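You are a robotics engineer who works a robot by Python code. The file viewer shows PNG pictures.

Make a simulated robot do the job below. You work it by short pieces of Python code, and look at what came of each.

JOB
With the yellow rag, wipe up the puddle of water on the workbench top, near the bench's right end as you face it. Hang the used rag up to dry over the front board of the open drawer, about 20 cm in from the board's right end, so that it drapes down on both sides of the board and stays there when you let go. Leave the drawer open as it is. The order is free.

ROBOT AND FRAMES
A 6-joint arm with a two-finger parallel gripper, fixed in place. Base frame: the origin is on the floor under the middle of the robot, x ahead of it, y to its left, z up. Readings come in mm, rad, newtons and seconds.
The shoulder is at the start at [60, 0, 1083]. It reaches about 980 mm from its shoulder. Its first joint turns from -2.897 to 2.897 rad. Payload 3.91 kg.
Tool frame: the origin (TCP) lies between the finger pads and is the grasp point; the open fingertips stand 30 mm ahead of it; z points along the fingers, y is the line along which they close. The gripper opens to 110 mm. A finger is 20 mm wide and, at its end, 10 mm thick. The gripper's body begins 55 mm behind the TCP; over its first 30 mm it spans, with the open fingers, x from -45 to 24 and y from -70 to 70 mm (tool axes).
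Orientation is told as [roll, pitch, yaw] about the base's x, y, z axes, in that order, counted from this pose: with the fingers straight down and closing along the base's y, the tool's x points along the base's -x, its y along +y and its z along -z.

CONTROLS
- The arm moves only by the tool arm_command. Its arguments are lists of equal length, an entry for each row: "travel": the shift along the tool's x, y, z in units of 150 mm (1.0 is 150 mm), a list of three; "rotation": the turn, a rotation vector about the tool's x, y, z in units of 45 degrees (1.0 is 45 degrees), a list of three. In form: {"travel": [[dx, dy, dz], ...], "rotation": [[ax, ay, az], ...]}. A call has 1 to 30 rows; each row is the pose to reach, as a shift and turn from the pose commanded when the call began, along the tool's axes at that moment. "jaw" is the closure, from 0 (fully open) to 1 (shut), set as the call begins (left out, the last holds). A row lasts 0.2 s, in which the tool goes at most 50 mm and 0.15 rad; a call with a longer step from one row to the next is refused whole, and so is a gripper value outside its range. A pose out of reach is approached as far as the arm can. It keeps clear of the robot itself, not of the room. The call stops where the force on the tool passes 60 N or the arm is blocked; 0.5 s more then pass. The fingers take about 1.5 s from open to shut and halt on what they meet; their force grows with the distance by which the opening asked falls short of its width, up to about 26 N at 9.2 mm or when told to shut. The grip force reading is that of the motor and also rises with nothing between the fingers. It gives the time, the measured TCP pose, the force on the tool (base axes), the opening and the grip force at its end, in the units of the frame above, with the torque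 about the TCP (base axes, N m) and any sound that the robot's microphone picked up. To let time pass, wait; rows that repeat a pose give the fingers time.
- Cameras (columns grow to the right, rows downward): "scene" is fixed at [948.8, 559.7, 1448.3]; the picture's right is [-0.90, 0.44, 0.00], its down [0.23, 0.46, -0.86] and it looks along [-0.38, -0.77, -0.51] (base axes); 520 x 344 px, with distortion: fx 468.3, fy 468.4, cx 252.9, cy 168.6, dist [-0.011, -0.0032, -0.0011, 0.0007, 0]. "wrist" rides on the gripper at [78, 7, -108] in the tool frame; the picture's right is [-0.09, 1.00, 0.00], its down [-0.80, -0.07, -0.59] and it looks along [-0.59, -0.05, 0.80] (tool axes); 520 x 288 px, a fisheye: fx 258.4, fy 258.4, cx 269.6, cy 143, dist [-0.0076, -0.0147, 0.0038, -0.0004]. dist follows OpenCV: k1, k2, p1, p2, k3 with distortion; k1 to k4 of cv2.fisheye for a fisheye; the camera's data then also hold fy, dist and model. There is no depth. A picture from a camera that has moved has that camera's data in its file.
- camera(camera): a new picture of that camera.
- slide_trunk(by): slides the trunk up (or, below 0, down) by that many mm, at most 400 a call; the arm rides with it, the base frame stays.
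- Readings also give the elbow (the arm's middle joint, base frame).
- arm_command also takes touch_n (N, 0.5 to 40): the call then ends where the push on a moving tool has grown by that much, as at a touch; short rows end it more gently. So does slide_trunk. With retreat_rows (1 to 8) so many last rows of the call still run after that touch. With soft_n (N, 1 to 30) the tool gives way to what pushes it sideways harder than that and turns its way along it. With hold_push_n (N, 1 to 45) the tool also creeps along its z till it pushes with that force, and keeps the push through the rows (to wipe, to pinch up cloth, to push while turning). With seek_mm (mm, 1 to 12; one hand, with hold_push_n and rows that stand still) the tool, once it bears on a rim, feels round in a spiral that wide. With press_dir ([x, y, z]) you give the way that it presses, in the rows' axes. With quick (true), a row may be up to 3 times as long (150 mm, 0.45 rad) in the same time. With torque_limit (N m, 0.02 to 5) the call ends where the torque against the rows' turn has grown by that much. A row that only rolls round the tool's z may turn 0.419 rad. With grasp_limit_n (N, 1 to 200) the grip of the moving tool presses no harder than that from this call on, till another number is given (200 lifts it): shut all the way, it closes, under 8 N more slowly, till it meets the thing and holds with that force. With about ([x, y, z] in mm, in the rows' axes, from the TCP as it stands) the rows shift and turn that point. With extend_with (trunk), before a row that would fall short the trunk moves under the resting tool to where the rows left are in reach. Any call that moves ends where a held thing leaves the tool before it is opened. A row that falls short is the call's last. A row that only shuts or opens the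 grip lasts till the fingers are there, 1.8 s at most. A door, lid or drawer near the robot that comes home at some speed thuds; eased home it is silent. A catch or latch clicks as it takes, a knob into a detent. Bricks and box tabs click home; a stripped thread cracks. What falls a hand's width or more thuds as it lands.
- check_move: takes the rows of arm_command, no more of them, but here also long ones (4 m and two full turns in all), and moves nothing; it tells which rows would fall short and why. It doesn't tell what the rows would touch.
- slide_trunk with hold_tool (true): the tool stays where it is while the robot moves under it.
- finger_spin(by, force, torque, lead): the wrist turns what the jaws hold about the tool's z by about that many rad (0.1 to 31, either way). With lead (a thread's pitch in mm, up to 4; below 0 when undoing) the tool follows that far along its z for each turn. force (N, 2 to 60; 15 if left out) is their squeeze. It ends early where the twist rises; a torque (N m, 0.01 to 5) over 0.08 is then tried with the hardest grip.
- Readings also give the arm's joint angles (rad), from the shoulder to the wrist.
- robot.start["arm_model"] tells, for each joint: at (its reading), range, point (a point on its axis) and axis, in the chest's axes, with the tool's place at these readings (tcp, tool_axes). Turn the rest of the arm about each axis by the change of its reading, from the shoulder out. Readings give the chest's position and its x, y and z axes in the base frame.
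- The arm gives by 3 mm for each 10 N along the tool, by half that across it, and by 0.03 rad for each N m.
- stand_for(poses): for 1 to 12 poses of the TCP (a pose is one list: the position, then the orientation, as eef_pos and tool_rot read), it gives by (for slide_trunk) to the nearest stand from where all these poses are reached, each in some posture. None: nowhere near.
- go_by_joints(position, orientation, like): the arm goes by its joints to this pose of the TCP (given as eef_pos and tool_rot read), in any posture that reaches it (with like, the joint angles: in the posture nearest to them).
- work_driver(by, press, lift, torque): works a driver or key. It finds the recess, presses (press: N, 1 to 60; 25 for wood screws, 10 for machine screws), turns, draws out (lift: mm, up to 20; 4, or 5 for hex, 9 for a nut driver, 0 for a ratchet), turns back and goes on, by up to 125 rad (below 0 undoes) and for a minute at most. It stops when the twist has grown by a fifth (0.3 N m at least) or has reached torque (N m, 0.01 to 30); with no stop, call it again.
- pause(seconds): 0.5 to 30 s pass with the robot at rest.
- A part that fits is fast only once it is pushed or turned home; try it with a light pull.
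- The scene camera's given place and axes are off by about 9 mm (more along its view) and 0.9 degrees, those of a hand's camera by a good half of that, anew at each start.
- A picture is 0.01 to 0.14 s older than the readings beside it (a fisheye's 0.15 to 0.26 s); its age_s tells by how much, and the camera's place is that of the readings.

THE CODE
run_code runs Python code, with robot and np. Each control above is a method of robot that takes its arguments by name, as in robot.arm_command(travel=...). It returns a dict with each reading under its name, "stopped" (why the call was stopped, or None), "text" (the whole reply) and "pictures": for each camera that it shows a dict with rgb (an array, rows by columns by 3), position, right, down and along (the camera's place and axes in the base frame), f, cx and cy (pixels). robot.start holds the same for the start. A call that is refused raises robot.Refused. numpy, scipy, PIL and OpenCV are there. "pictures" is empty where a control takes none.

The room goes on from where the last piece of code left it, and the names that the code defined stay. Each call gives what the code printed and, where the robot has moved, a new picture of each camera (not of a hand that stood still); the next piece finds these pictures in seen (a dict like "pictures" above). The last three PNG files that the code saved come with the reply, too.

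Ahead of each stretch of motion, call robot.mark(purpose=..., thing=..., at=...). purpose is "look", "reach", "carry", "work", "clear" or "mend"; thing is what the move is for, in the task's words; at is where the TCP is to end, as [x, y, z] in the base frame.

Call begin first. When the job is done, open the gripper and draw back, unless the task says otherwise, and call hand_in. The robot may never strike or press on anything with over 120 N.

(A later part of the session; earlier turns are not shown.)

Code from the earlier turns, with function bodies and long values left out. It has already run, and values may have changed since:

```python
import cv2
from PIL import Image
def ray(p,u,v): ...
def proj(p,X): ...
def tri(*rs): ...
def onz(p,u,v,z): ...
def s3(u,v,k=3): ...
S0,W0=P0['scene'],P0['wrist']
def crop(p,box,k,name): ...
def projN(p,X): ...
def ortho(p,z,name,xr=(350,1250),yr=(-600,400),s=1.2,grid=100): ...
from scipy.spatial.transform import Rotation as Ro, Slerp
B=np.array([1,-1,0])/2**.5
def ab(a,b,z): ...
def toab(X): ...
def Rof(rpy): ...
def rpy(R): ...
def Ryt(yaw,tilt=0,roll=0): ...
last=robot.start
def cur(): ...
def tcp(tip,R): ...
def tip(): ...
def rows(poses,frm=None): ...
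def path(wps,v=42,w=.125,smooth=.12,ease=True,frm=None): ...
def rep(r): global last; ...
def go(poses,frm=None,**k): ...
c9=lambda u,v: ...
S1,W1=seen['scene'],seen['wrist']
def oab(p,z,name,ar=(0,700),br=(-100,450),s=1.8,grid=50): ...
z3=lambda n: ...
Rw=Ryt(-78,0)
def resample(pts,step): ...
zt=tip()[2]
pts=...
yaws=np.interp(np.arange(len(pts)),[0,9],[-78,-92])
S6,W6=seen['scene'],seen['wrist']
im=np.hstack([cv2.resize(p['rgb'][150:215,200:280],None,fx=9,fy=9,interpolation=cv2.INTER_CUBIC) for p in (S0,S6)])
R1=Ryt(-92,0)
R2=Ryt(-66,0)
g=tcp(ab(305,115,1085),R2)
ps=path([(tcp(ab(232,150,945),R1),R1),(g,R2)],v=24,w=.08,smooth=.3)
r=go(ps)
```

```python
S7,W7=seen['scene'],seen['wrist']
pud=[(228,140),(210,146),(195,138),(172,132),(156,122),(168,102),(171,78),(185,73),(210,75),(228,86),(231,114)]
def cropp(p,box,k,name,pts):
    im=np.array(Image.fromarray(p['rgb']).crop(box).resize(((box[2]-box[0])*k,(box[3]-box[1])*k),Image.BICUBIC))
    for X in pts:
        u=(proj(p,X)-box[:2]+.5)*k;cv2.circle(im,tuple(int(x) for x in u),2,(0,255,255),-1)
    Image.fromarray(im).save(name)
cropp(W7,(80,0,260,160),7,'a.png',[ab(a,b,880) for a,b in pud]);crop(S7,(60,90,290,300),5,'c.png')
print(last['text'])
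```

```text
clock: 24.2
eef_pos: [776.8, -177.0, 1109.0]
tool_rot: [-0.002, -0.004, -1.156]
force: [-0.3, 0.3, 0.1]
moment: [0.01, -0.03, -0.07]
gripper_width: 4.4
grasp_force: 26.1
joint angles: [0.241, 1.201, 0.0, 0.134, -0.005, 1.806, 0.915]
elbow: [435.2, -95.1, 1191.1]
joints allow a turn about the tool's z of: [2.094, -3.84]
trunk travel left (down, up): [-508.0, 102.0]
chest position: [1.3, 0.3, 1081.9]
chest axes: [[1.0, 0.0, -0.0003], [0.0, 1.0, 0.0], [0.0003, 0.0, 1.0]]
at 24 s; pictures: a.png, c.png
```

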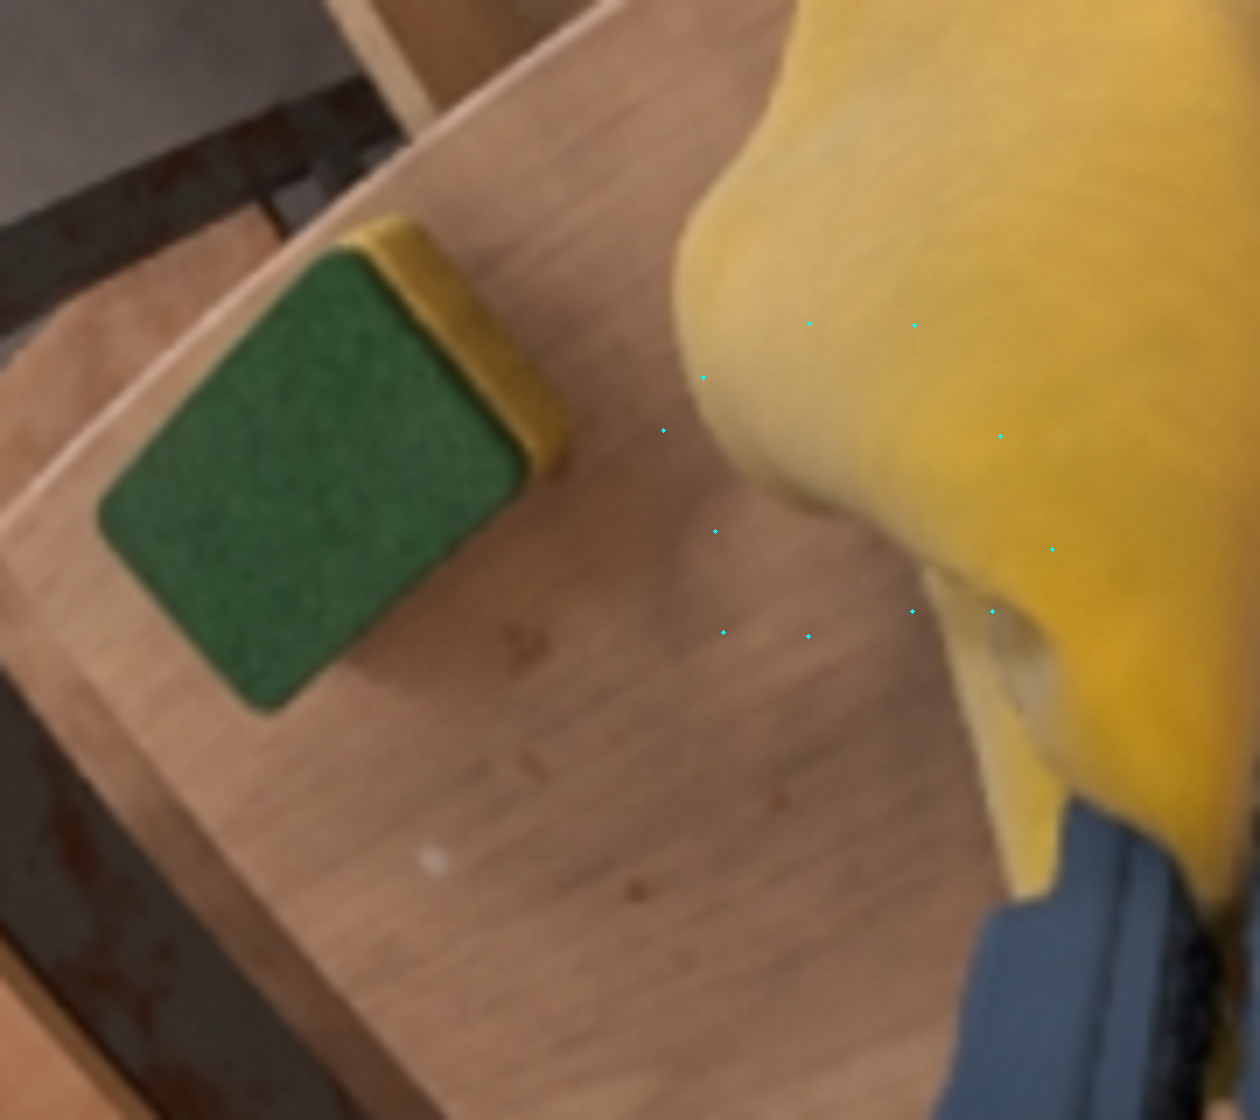

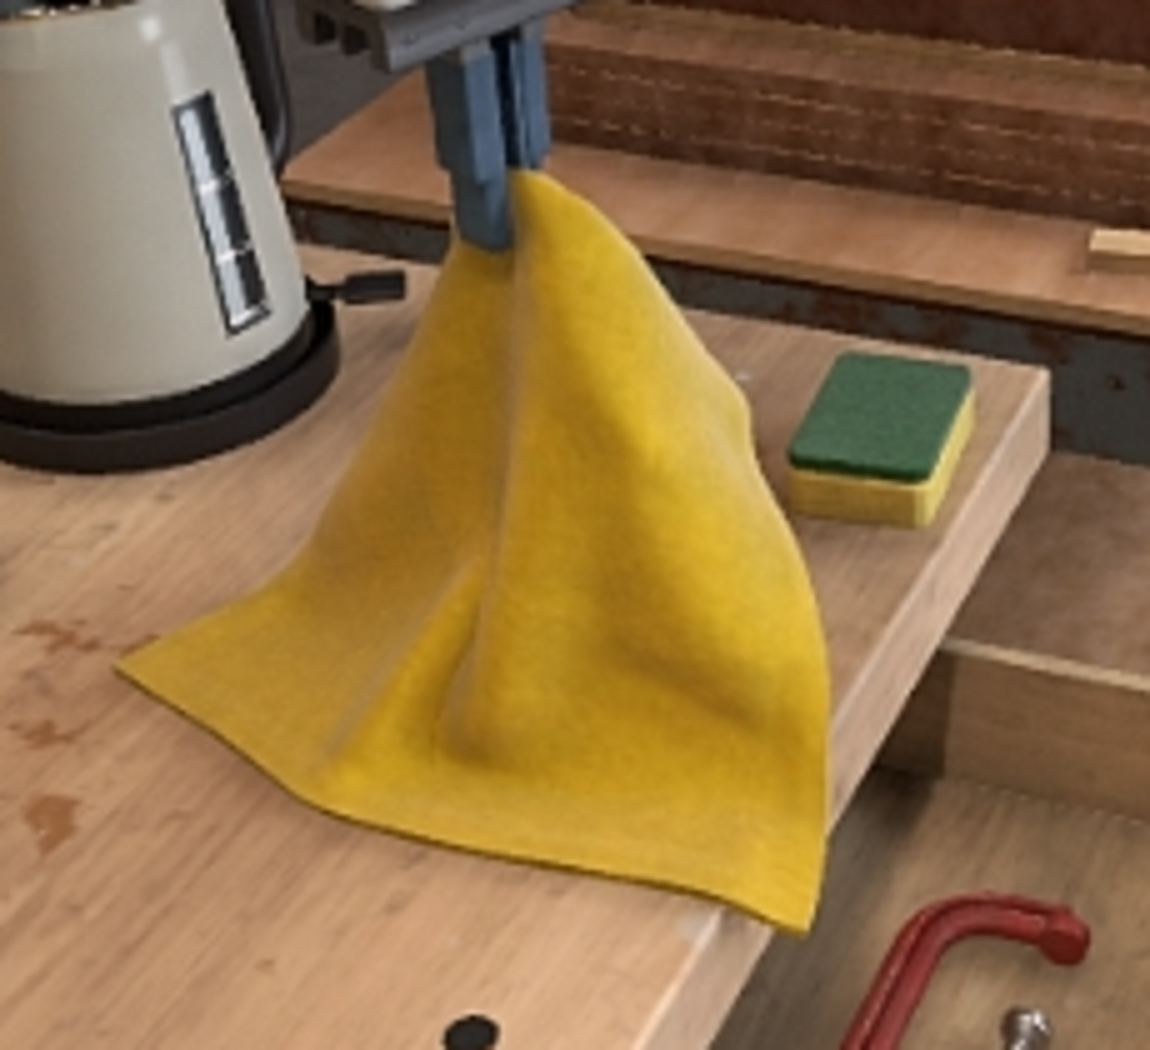

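```python
W=[(332,35,1168,-80),(330,-35,1200,-112),(315,-110,1145,-135)]
wp=[(tcp(ab(a,b,z),Ryt(y)),Ryt(y)) for a,b,z,y in W]
robot.mark(purpose='carry',thing='yellow rag',at=wp[-1][0].tolist())
ps=path(wp,v=22,w=.1,smooth=.3)
t=robot.check_move(**rows(ps))['text'];print(len(ps),t)
if t.startswith('every'): r=go(ps)
```

```text
18 every row is in reach
stop None | t 28.4 tcp [626.9, -15.0, 1177.1] rot [-0.005, 0.002, -2.352] tip ab [ 315.4 -107.7 1147.1] F [-0.6, 0.1, 0.4] w 5.0 gf 26.1 q [0.026, 0.421, 0.0, 1.389, 0.003, 1.333, 2.325]
at 28 s; pictures: scene, wrist
```

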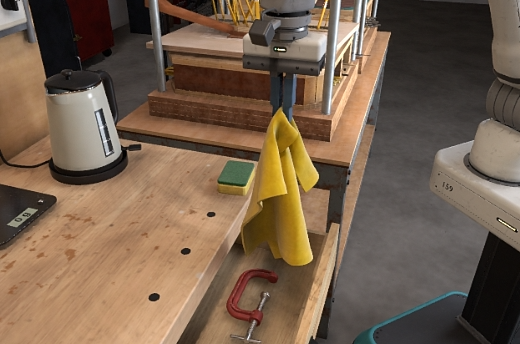

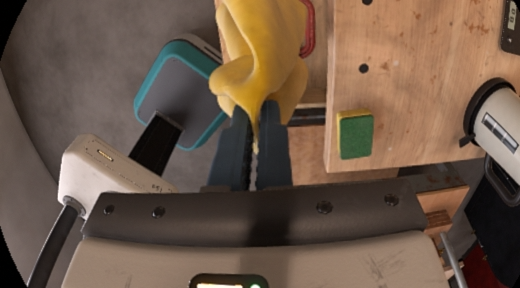

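```python
S8,W8=seen['scene'],seen['wrist']
im=np.hstack([cv2.resize(p['rgb'][160:240,155:245],None,fx=8,fy=8,interpolation=cv2.INTER_CUBIC) for p in (S0,S8)]);Image.fromarray(im).save('a.png')
cropp(S8,(200,60,370,344),5,'b.png',[ab(315,-108,z) for z in range(797,1150,50)]+[ab(a,-186,820) for a in (111,211,311)])
cropp(W8,(170,0,450,200),5,'c.png',[ab(a,-186,820) for a in (111,211,311,411)])
```

```text
at 28 s; pictures: a.png, b.png, c.png
```

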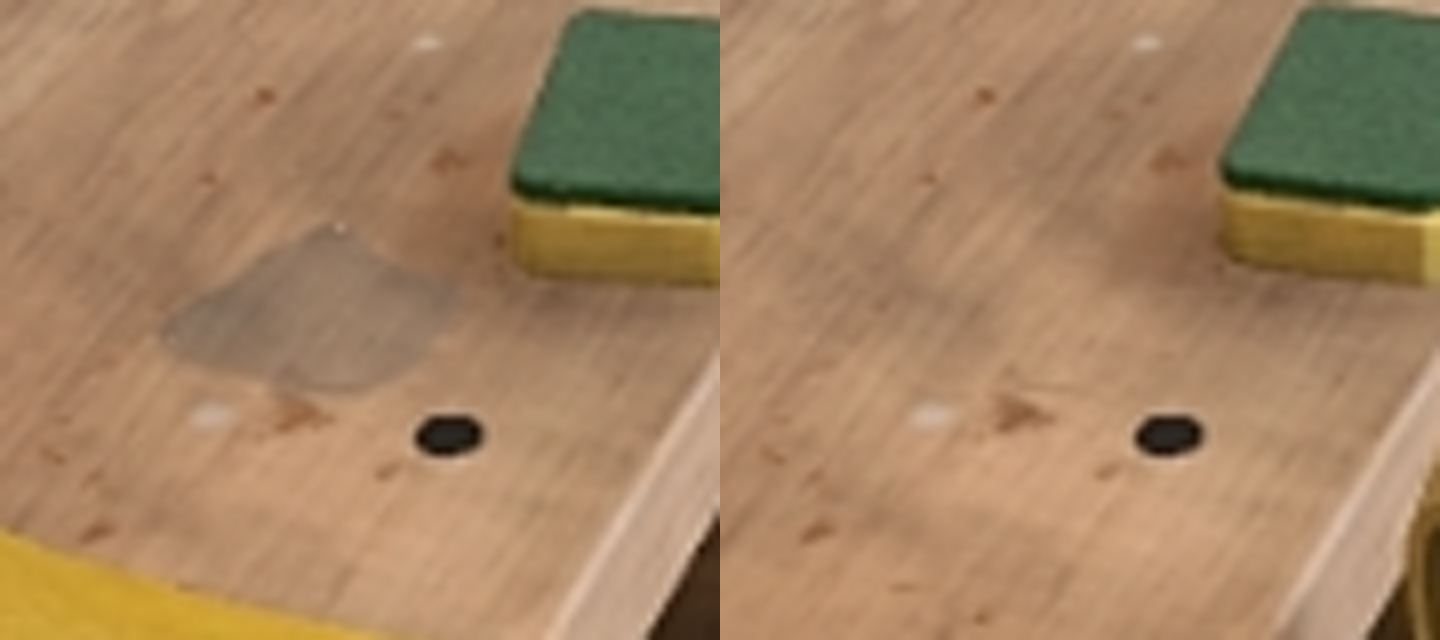

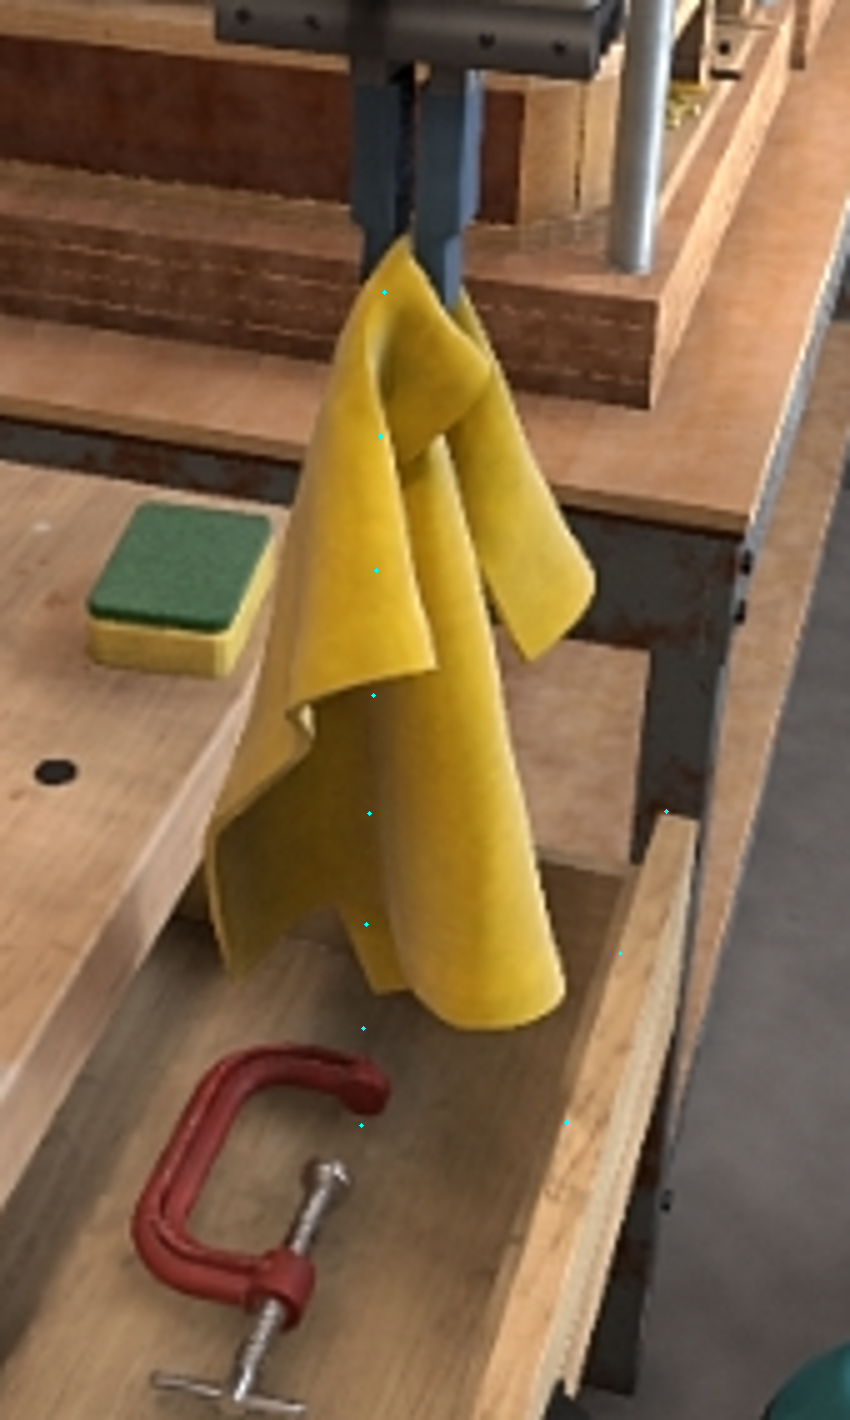

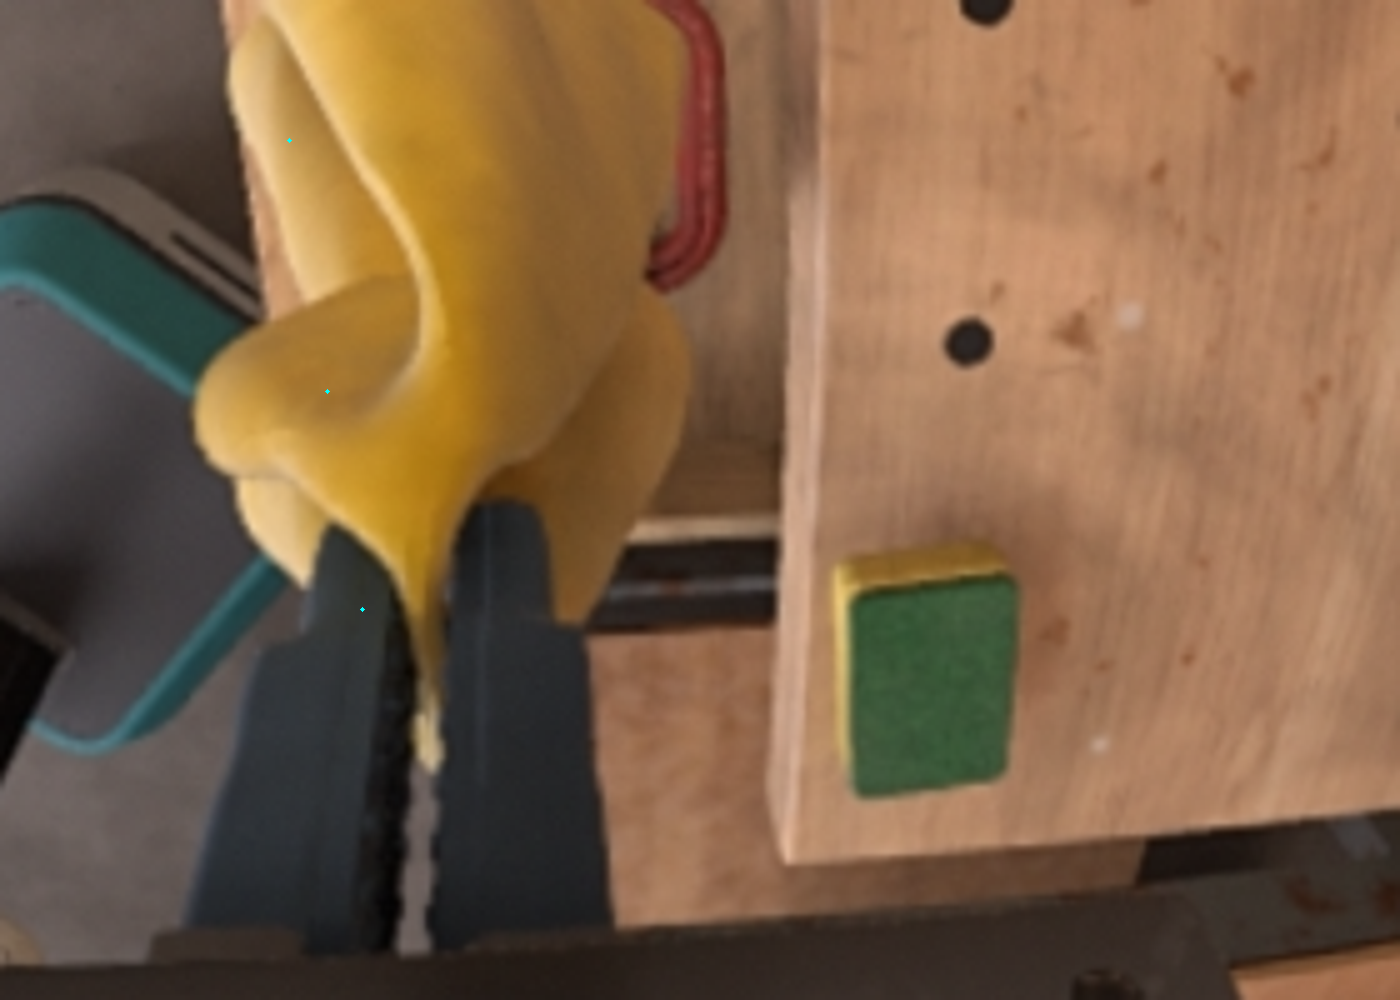

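```python
def avg(cam,n=8):
    ps=[robot.camera(camera=cam)['pictures'][cam] for i in range(n)]
    p=dict(ps[0]);p['rgb']=np.mean([q['rgb'] for q in ps],0).round().astype('u1');return p
S8a=avg('scene');W8a=avg('wrist')
def enh(im):
    f=im.astype(float);m=np.median(f,(0,1));return np.clip((f/m-1)*400+140,0,255).astype('u1')
kw=dict(ar=(110,310),br=(20,220),s=2.2,grid=0)
ims=[oab(p,881,None,**kw) for p in (S0,S8a,W1,W8a)]
Image.fromarray(np.vstack([np.hstack(ims),np.hstack([enh(i) for i in ims])])).save('a.png')
rat=cv2.GaussianBlur(S8a['rgb'].astype('f4'),(0,0),.7)/(cv2.GaussianBlur(S0['rgb'].astype('f4'),(0,0),.7)+1)
rat=rat[140:250,110:280];rat/=np.median(rat,(0,1))
Image.fromarray(cv2.resize(np.clip((rat-1)*700+128,0,255).astype('u1'),None,fx=8,fy=8,interpolation=cv2.INTER_CUBIC)).save('b.png')
```

```text
at 32 s; pictures: a.png, b.png
```

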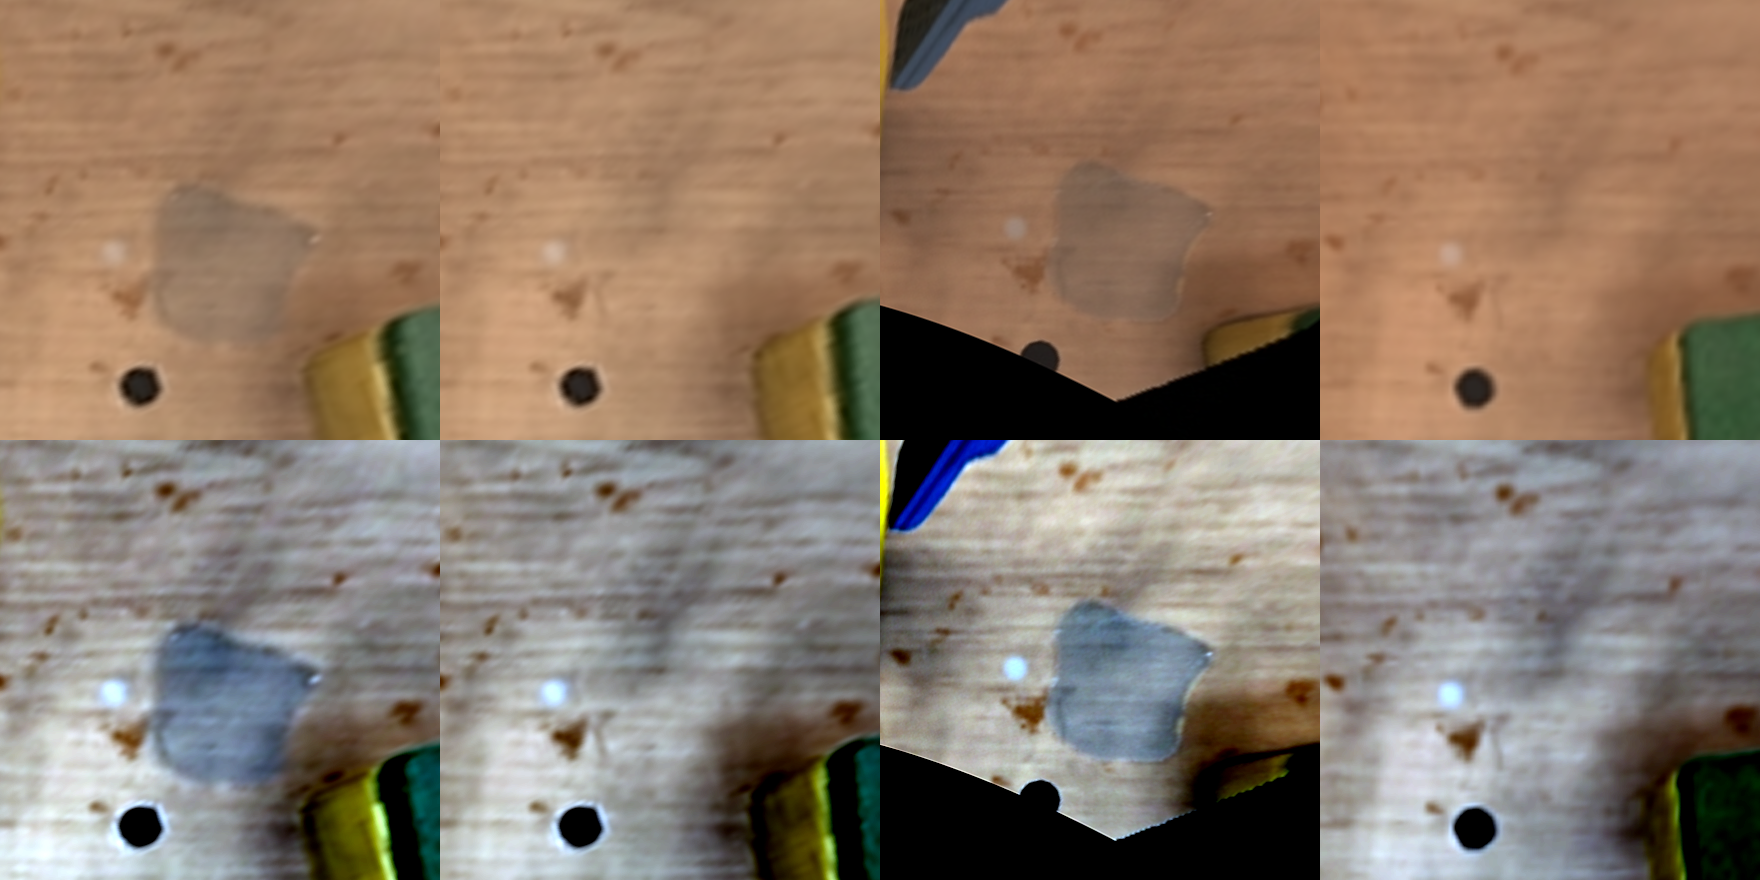

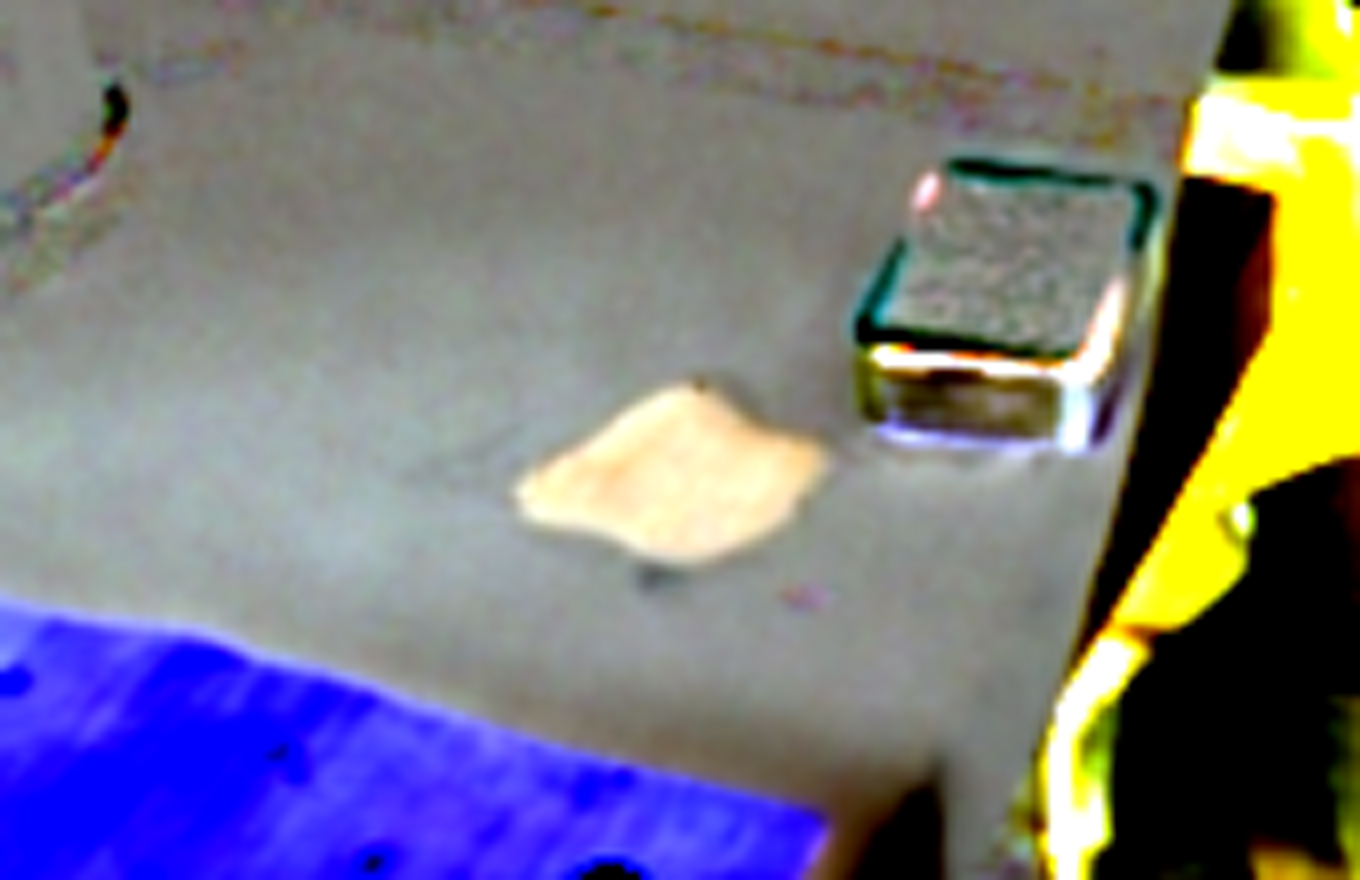

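```python
print(toab(onz(W0,*s3(971,76),821)),toab(onz(W0,*s3(956,95),821)),toab(onz(S0,*s3(1020,672),821)),toab(onz(S0,*s3(995,668),821)))
W=[(312,-114,1045,0),(310,-185,995,5),(310,-258,935,18)]
wp=[(tcp(ab(a,b,z),Ryt(-135,0,ro)),Ryt(-135,0,ro)) for a,b,z,ro in W]
print(wp[-1][1][:,2]@B)
robot.mark(purpose='carry',thing='yellow rag',at=wp[-1][0].tolist())
ps=path(wp,v=17,w=.08,smooth=.25)
t=robot.check_move(**rows(ps))['text'];print(len(ps),t)
if t.startswith('every') and wp[-1][1][:,2]@B>0: r=go(ps)
```

```text
[ 110.6 -186.1  821. ] [ 112.1 -172.2  821. ] [ 113.8 -201.7  821. ] [ 114.9 -183.6  821. ]
0.3090169943749474
20 would fall short: row 19, 20 (row 19: joint 6 at its end (1 is at the shoulder); short by 12.0 mm and 0.035 rad; another posture of the arm reaches the last pose; with extend_with the robot looks for a place from which the rows are in reach)
at 32 s; pictures: scene, wrist
```

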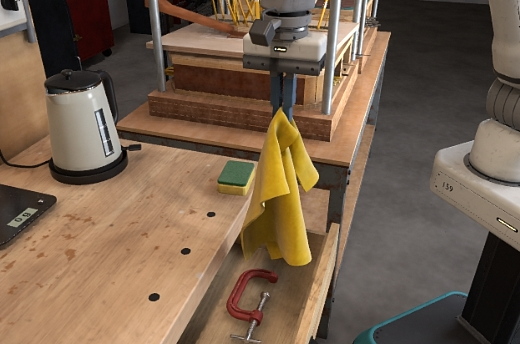

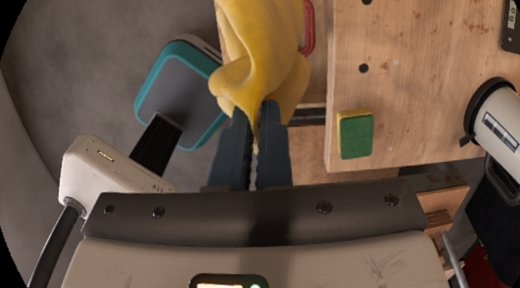

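```python
from scipy.optimize import least_squares
M=robot.start['arm_model']
def fk(q,cz):
    R=np.eye(3);t=np.zeros(3)
    for i in range(7):
        ax=np.array(M['axis'][i]);pt=np.array(M['point'][i])
        Ri=Ro.from_rotvec(ax*(q[i]-M['at'][i])).as_matrix()
        t=t+R@(pt-Ri@pt);R=R@Ri
    return R@np.array(M['tcp'])+t+[0.5,0.7,cz],R@np.array(M['tool_axes']).T
def ik(p,Rt,q0,cz):
    def f(x):
        a,b=fk(np.insert(x,2,0),cz);return np.r_[(a-p)/300,Ro.from_matrix(b@Rt.T).as_rotvec()]
    s=least_squares(f,np.delete(q0,2));return np.insert(s.x,2,0)
print(fk(last['joint angles'],last['chest position'][2])[0],last['eef_pos'],last['chest position'])
for cz in (1083,980,880,780):
  for rs in ([0,5,18,30,38,40],[0,0,5,15,20,20]):
    q=np.array(last['joint angles']);o=[]
    for (a,b,z),ro in zip([(312,-114,1045),(310,-185,995),(310,-258,935),(310,-315,830),(310,-300,760),(310,-270,725)],rs):
        R=Ryt(-135,0,ro);q=ik(tcp(ab(a,b,z),R),R,q,cz);o.append(np.round(q[[3,4,5,6]],2).tolist())
    print(cz,rs[-1],o[2:])
```

```text
[ 626.4  -13.4 1176.9] [626.9, -15.0, 1177.1] [0.1, -0.1, 1083.0]
1083 40 [[2.15, -0.57, 0.54, 3.17], [2.26, -1.36, 0.52, 4.22], [2.21, -1.68, 0.65, 4.61], [2.15, -1.8, 0.69, 4.69]]
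1083 20 [[2.06, -0.13, 0.63, 2.68], [2.22, -0.81, 0.34, 3.56], [2.19, -1.44, 0.33, 4.21], [2.13, -1.61, 0.32, 4.32]]
980 40 [[2.05, -0.4, 0.78, 2.96], [2.26, -0.98, 0.63, 3.77], [2.28, -1.41, 0.66, 4.26], [2.24, -1.58, 0.67, 4.41]]
980 20 [[1.96, -0.1, 0.89, 2.64], [2.2, -0.48, 0.55, 3.19], [2.23, -0.91, 0.42, 3.64], [2.19, -1.06, 0.37, 3.73]]
880 40 [[1.9, -0.33, 1.03, 2.84], [2.18, -0.74, 0.81, 3.45], [2.26, -1.11, 0.74, 3.88], [2.26, -1.29, 0.7, 4.03]]
880 20 [[1.8, -0.08, 1.15, 2.61], [2.11, -0.34, 0.8, 3.02], [2.19, -0.59, 0.62, 3.28], [2.18, -0.67, 0.53, 3.3]]
780 40 [[1.68, -0.29, 1.29, 2.75], [2.04, -0.6, 1.03, 3.23], [2.18, -0.88, 0.9, 3.55], [2.21, -1.03, 0.82, 3.67]]
780 20 [[1.57, -0.07, 1.41, 2.59], [1.95, -0.28, 1.06, 2.91], [2.08, -0.44, 0.86, 3.07], [2.09, -0.47, 0.75, 3.06]]
at 32 s; pictures: none, as the robot has not moved
```

```python
for cz in (1083,973,900):
    q=np.array(last['joint angles']);o=[]
    for (a,b,z) in [(312,-114,1045),(310,-185,995),(310,-258,935),(310,-310,830),(310,-300,780),(310,-280,750)]:
        R=Ryt(-135,0,0);q=ik(tcp(ab(a,b,z),R),R,q,cz);o.append(np.round(q[[1,3,4,5,6]],2).tolist())
    print(cz,o[2:])
```

```text
1083 [[0.43, 2.03, 0.0, 0.69, 2.54], [0.6, 2.14, 0.0, 0.4, 2.64], [0.73, 2.11, 0.0, 0.31, 2.62], [0.81, 2.06, 0.0, 0.27, 2.58]]
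973 [[0.26, 1.92, 0.0, 0.96, 2.54], [0.37, 2.11, 0.0, 0.67, 2.64], [0.48, 2.12, 0.0, 0.55, 2.62], [0.56, 2.09, 0.0, 0.49, 2.58]]
900 [[0.19, 1.8, 0.0, 1.15, 2.54], [0.24, 2.04, 0.0, 0.86, 2.64], [0.34, 2.08, 0.0, 0.73, 2.62], [0.41, 2.06, 0.0, 0.67, 2.58]]
at 32 s; pictures: none, as the robot has not moved
```

```python
Rh=Ryt(-135)
wp=[(tcp(ab(a,b,z),Rh),Rh) for a,b,z in [(313,-114,1042),(312,-185,992),(312,-258,932)]]
robot.mark(purpose='carry',thing='yellow rag',at=wp[-1][0].tolist())
ps=path(wp,v=18,w=.08,smooth=.25)
t=robot.check_move(**rows(ps))['text'];print(len(ps),t)
if t.startswith('every'): r=go(ps)
```

```text
18 every row is in reach
stop None | t 36.0 tcp [518.1, 90.2, 962.4] rot [0.005, 0.004, -2.358] tip ab [ 312.9 -258.7  932.4] F [-0.1, -0.7, -0.4] w 5.0 gf 26.1 q [-0.195, 0.433, 0.0, 2.025, -0.003, 0.679, 2.555]
at 36 s; pictures: scene, wrist
```

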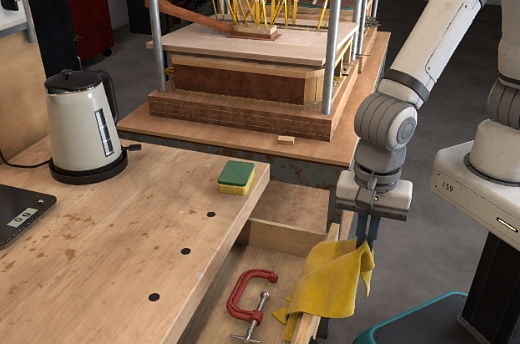

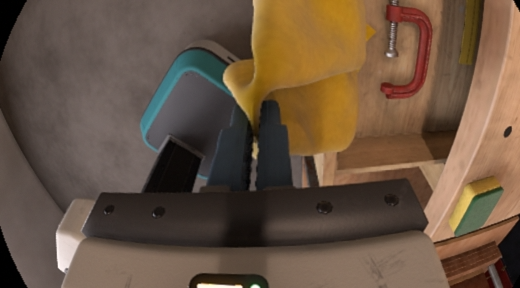

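```python
S9,W9=seen['scene'],seen['wrist']
cropp(S9,(240,200,410,344),8,'b.png',[ab(a,-193,821) for a in (114,214,314,414)]+[ab(a,-184,727) for a in (214,264,314)])
cropp(W9,(170,0,480,200),5,'c.png',[ab(a,-186,821) for a in (111,211,261,311,361)])
```

```text
at 36 s; pictures: b.png, c.png
```

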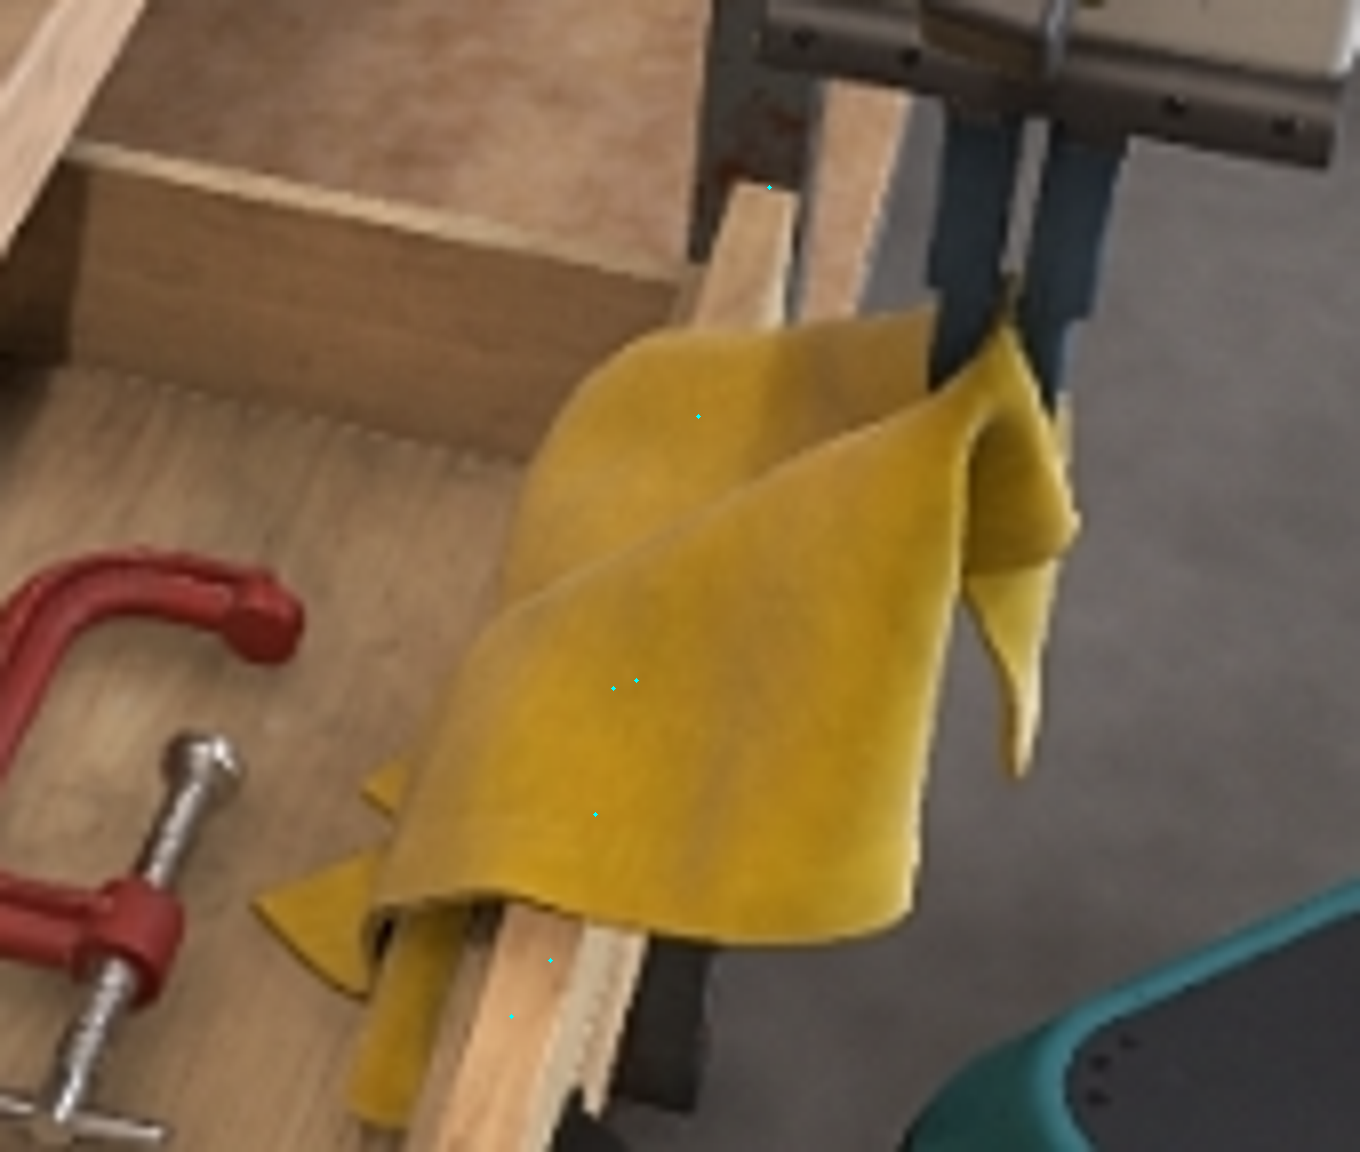

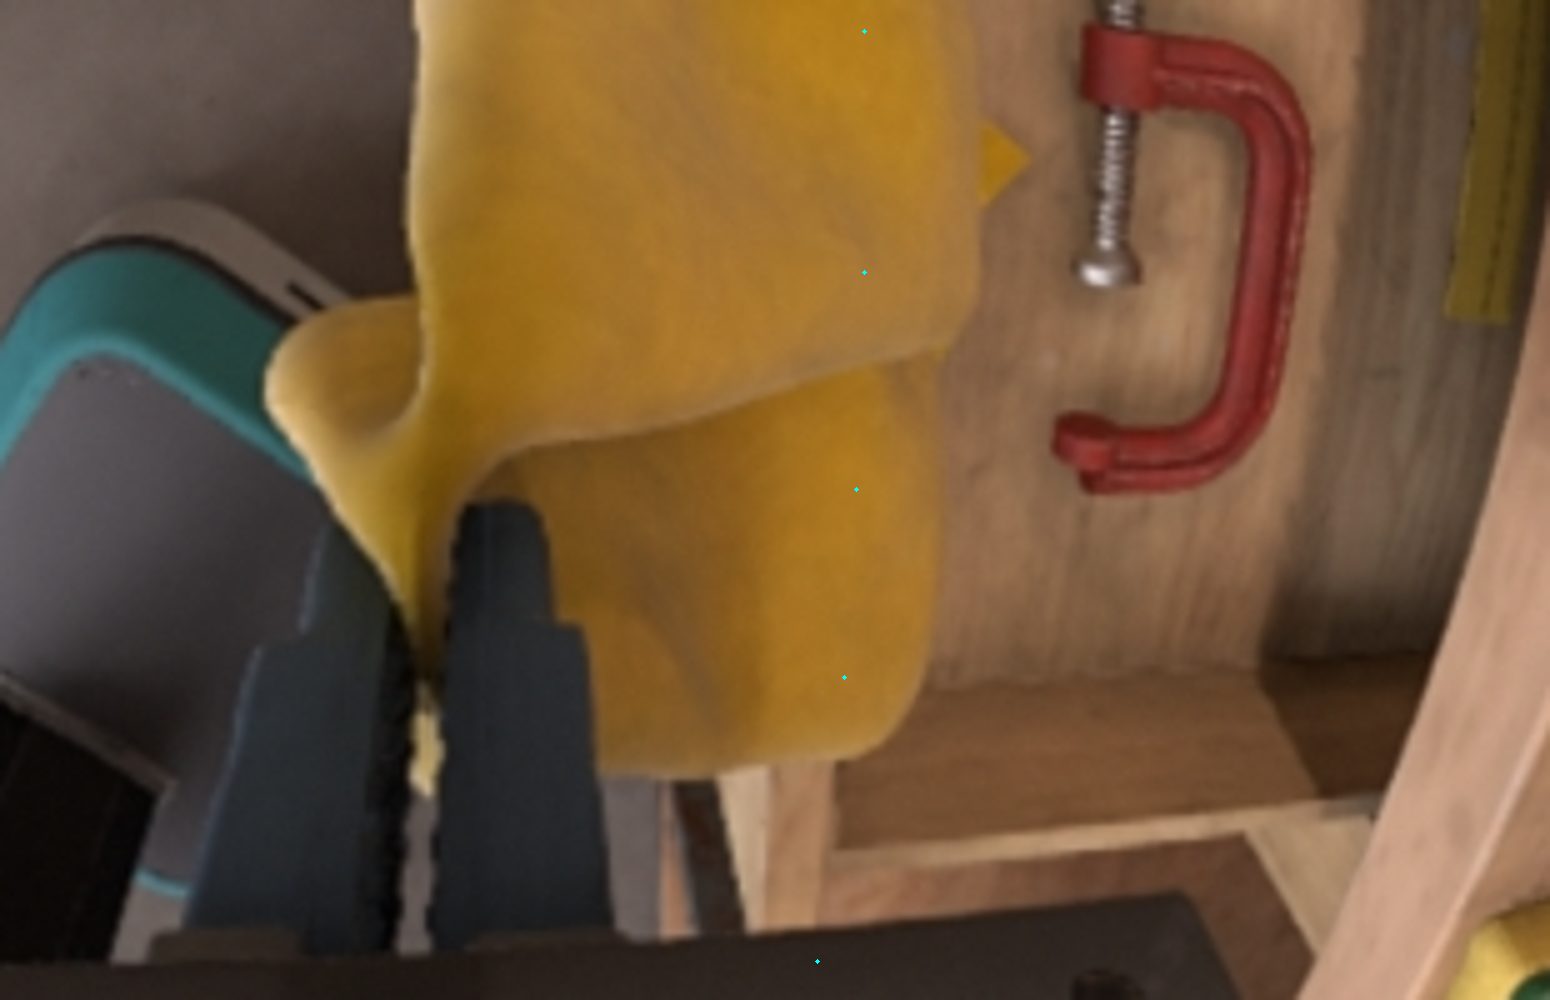

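```python
wp=[(tcp(ab(a,b,z),Rh),Rh) for a,b,z in [(315,-295,880),(318,-308,820),(320,-298,772),(321,-282,745)]]
robot.mark(purpose='carry',thing='yellow rag',at=wp[-1][0].tolist())
ps=path(wp,v=18,w=.08,smooth=.3)
t=robot.check_move(**rows(ps))['text'];print(len(ps),t)
if t.startswith('every'): r=go(ps)
S10=robot.camera(camera='scene')['pictures']['scene'];W10=robot.camera(camera='wrist')['pictures']['wrist']
cropp(S10,(240,200,410,344),7,'b.png',[ab(a,-193,821) for a in (114,214,314,414)])
crop(W10,(0,0,520,288),3,'c.png')
```

```text
14 every row is in reach
stop None | t 39.3 tcp [505.6, 110.5, 775.3] rot [-0.002, -0.006, -2.354] tip ab [ 318.1 -282.1  745.3] F [0.2, 0.6, -0.2] w 5.0 gf 26.3 q [-0.246, 0.831, 0.0, 2.028, -0.01, 0.29, 2.611]
at 39 s; pictures: scene, wrist, b.png, c.png
```

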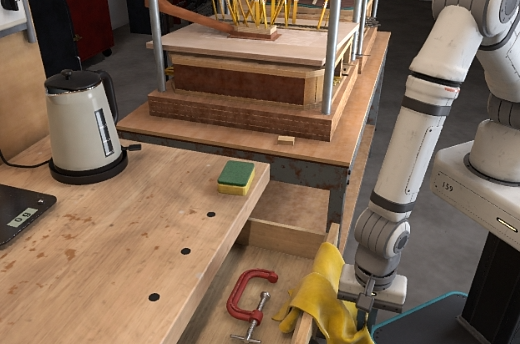

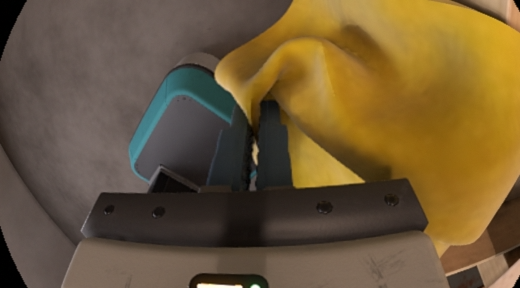

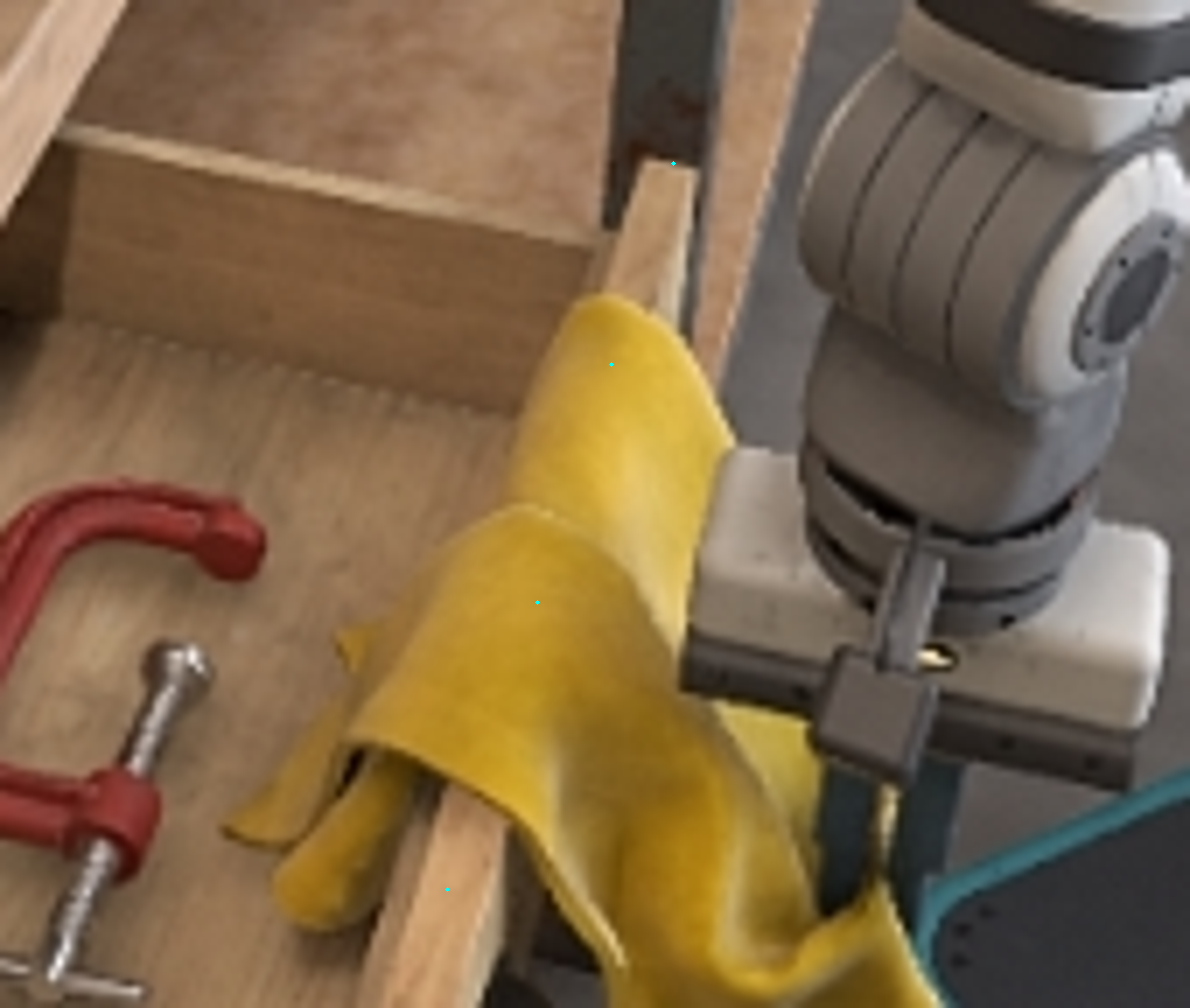

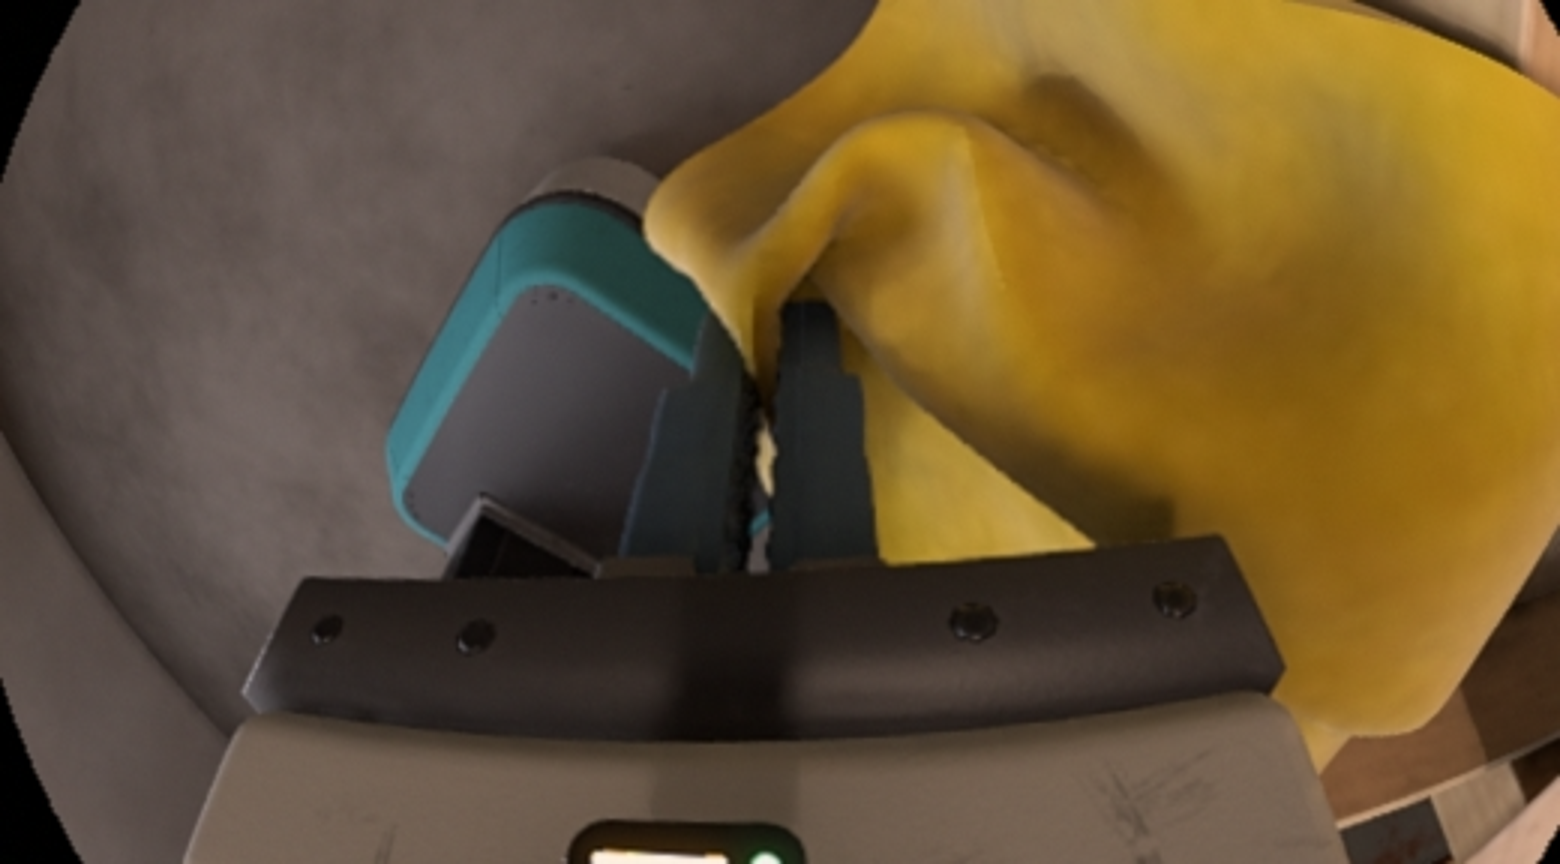

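```python
robot.mark(purpose='clear',thing='yellow rag',at=tcp(ab(335,-290,965),Rh).tolist())
r=rep(robot.arm_command(**z3(1),jaw=1-38/110))
cropp(r['pictures']['scene'],(240,200,410,344),7,'b.png',[ab(a,-193,821) for a in (114,214,314,414)]) if r['pictures'] else None
```

```text
stop None | t 40.0 tcp [505.7, 110.7, 775.0] rot [0.0, -0.008, -2.356] tip ab [ 318.2 -282.1  745. ] F [0.3, 0.2, -0.5] w 37.8 gf 0.1 q [-0.246, 0.831, 0.0, 2.026, -0.012, 0.29, 2.613]
at 40 s; pictures: scene, wrist
```

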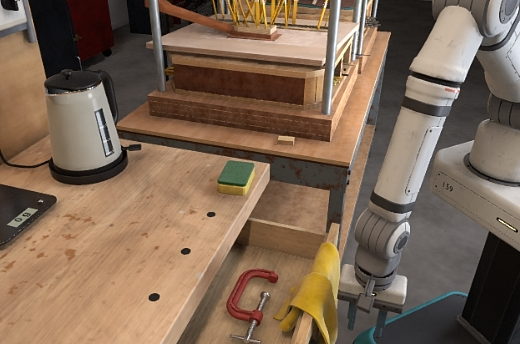

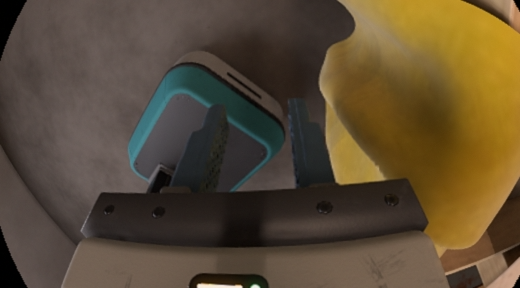

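```python
wp=[(tcp(ab(a,b,z),Rh),Rh) for a,b,z in [(335,-325,810),(400,-325,990)]]
robot.mark(purpose='clear',thing='yellow rag',at=wp[-1][0].tolist())
ps=path(wp,v=34,smooth=.3)
t=robot.check_move(**rows(ps))['text'];print(len(ps),t)
if t.startswith('every'): r=go(ps,jaw=0)
S11=robot.camera(camera='scene')['pictures']['scene'];W11=robot.camera(camera='wrist')['pictures']['wrist']
cropp(S11,(240,200,410,344),7,'b.png',[ab(a,-193,821) for a in (114,214,314,414)])
cropp(W11,(220,0,520,220),5,'c.png',[ab(a,-186,821) for a in (111,211,311,411)])
```

```text
10 every row is in reach
stop None | t 42.4 tcp [532.7, 195.9, 1021.0] rot [-0.001, 0.0, -2.355] tip ab [ 397.8 -323.3  991. ] F [-0.3, 0.4, -0.5] w 109.4 gf 0.1 q [-0.394, 0.433, 0.0, 1.824, 0.002, 0.885, 2.747]
at 42 s; pictures: scene, wrist, b.png, c.png
```

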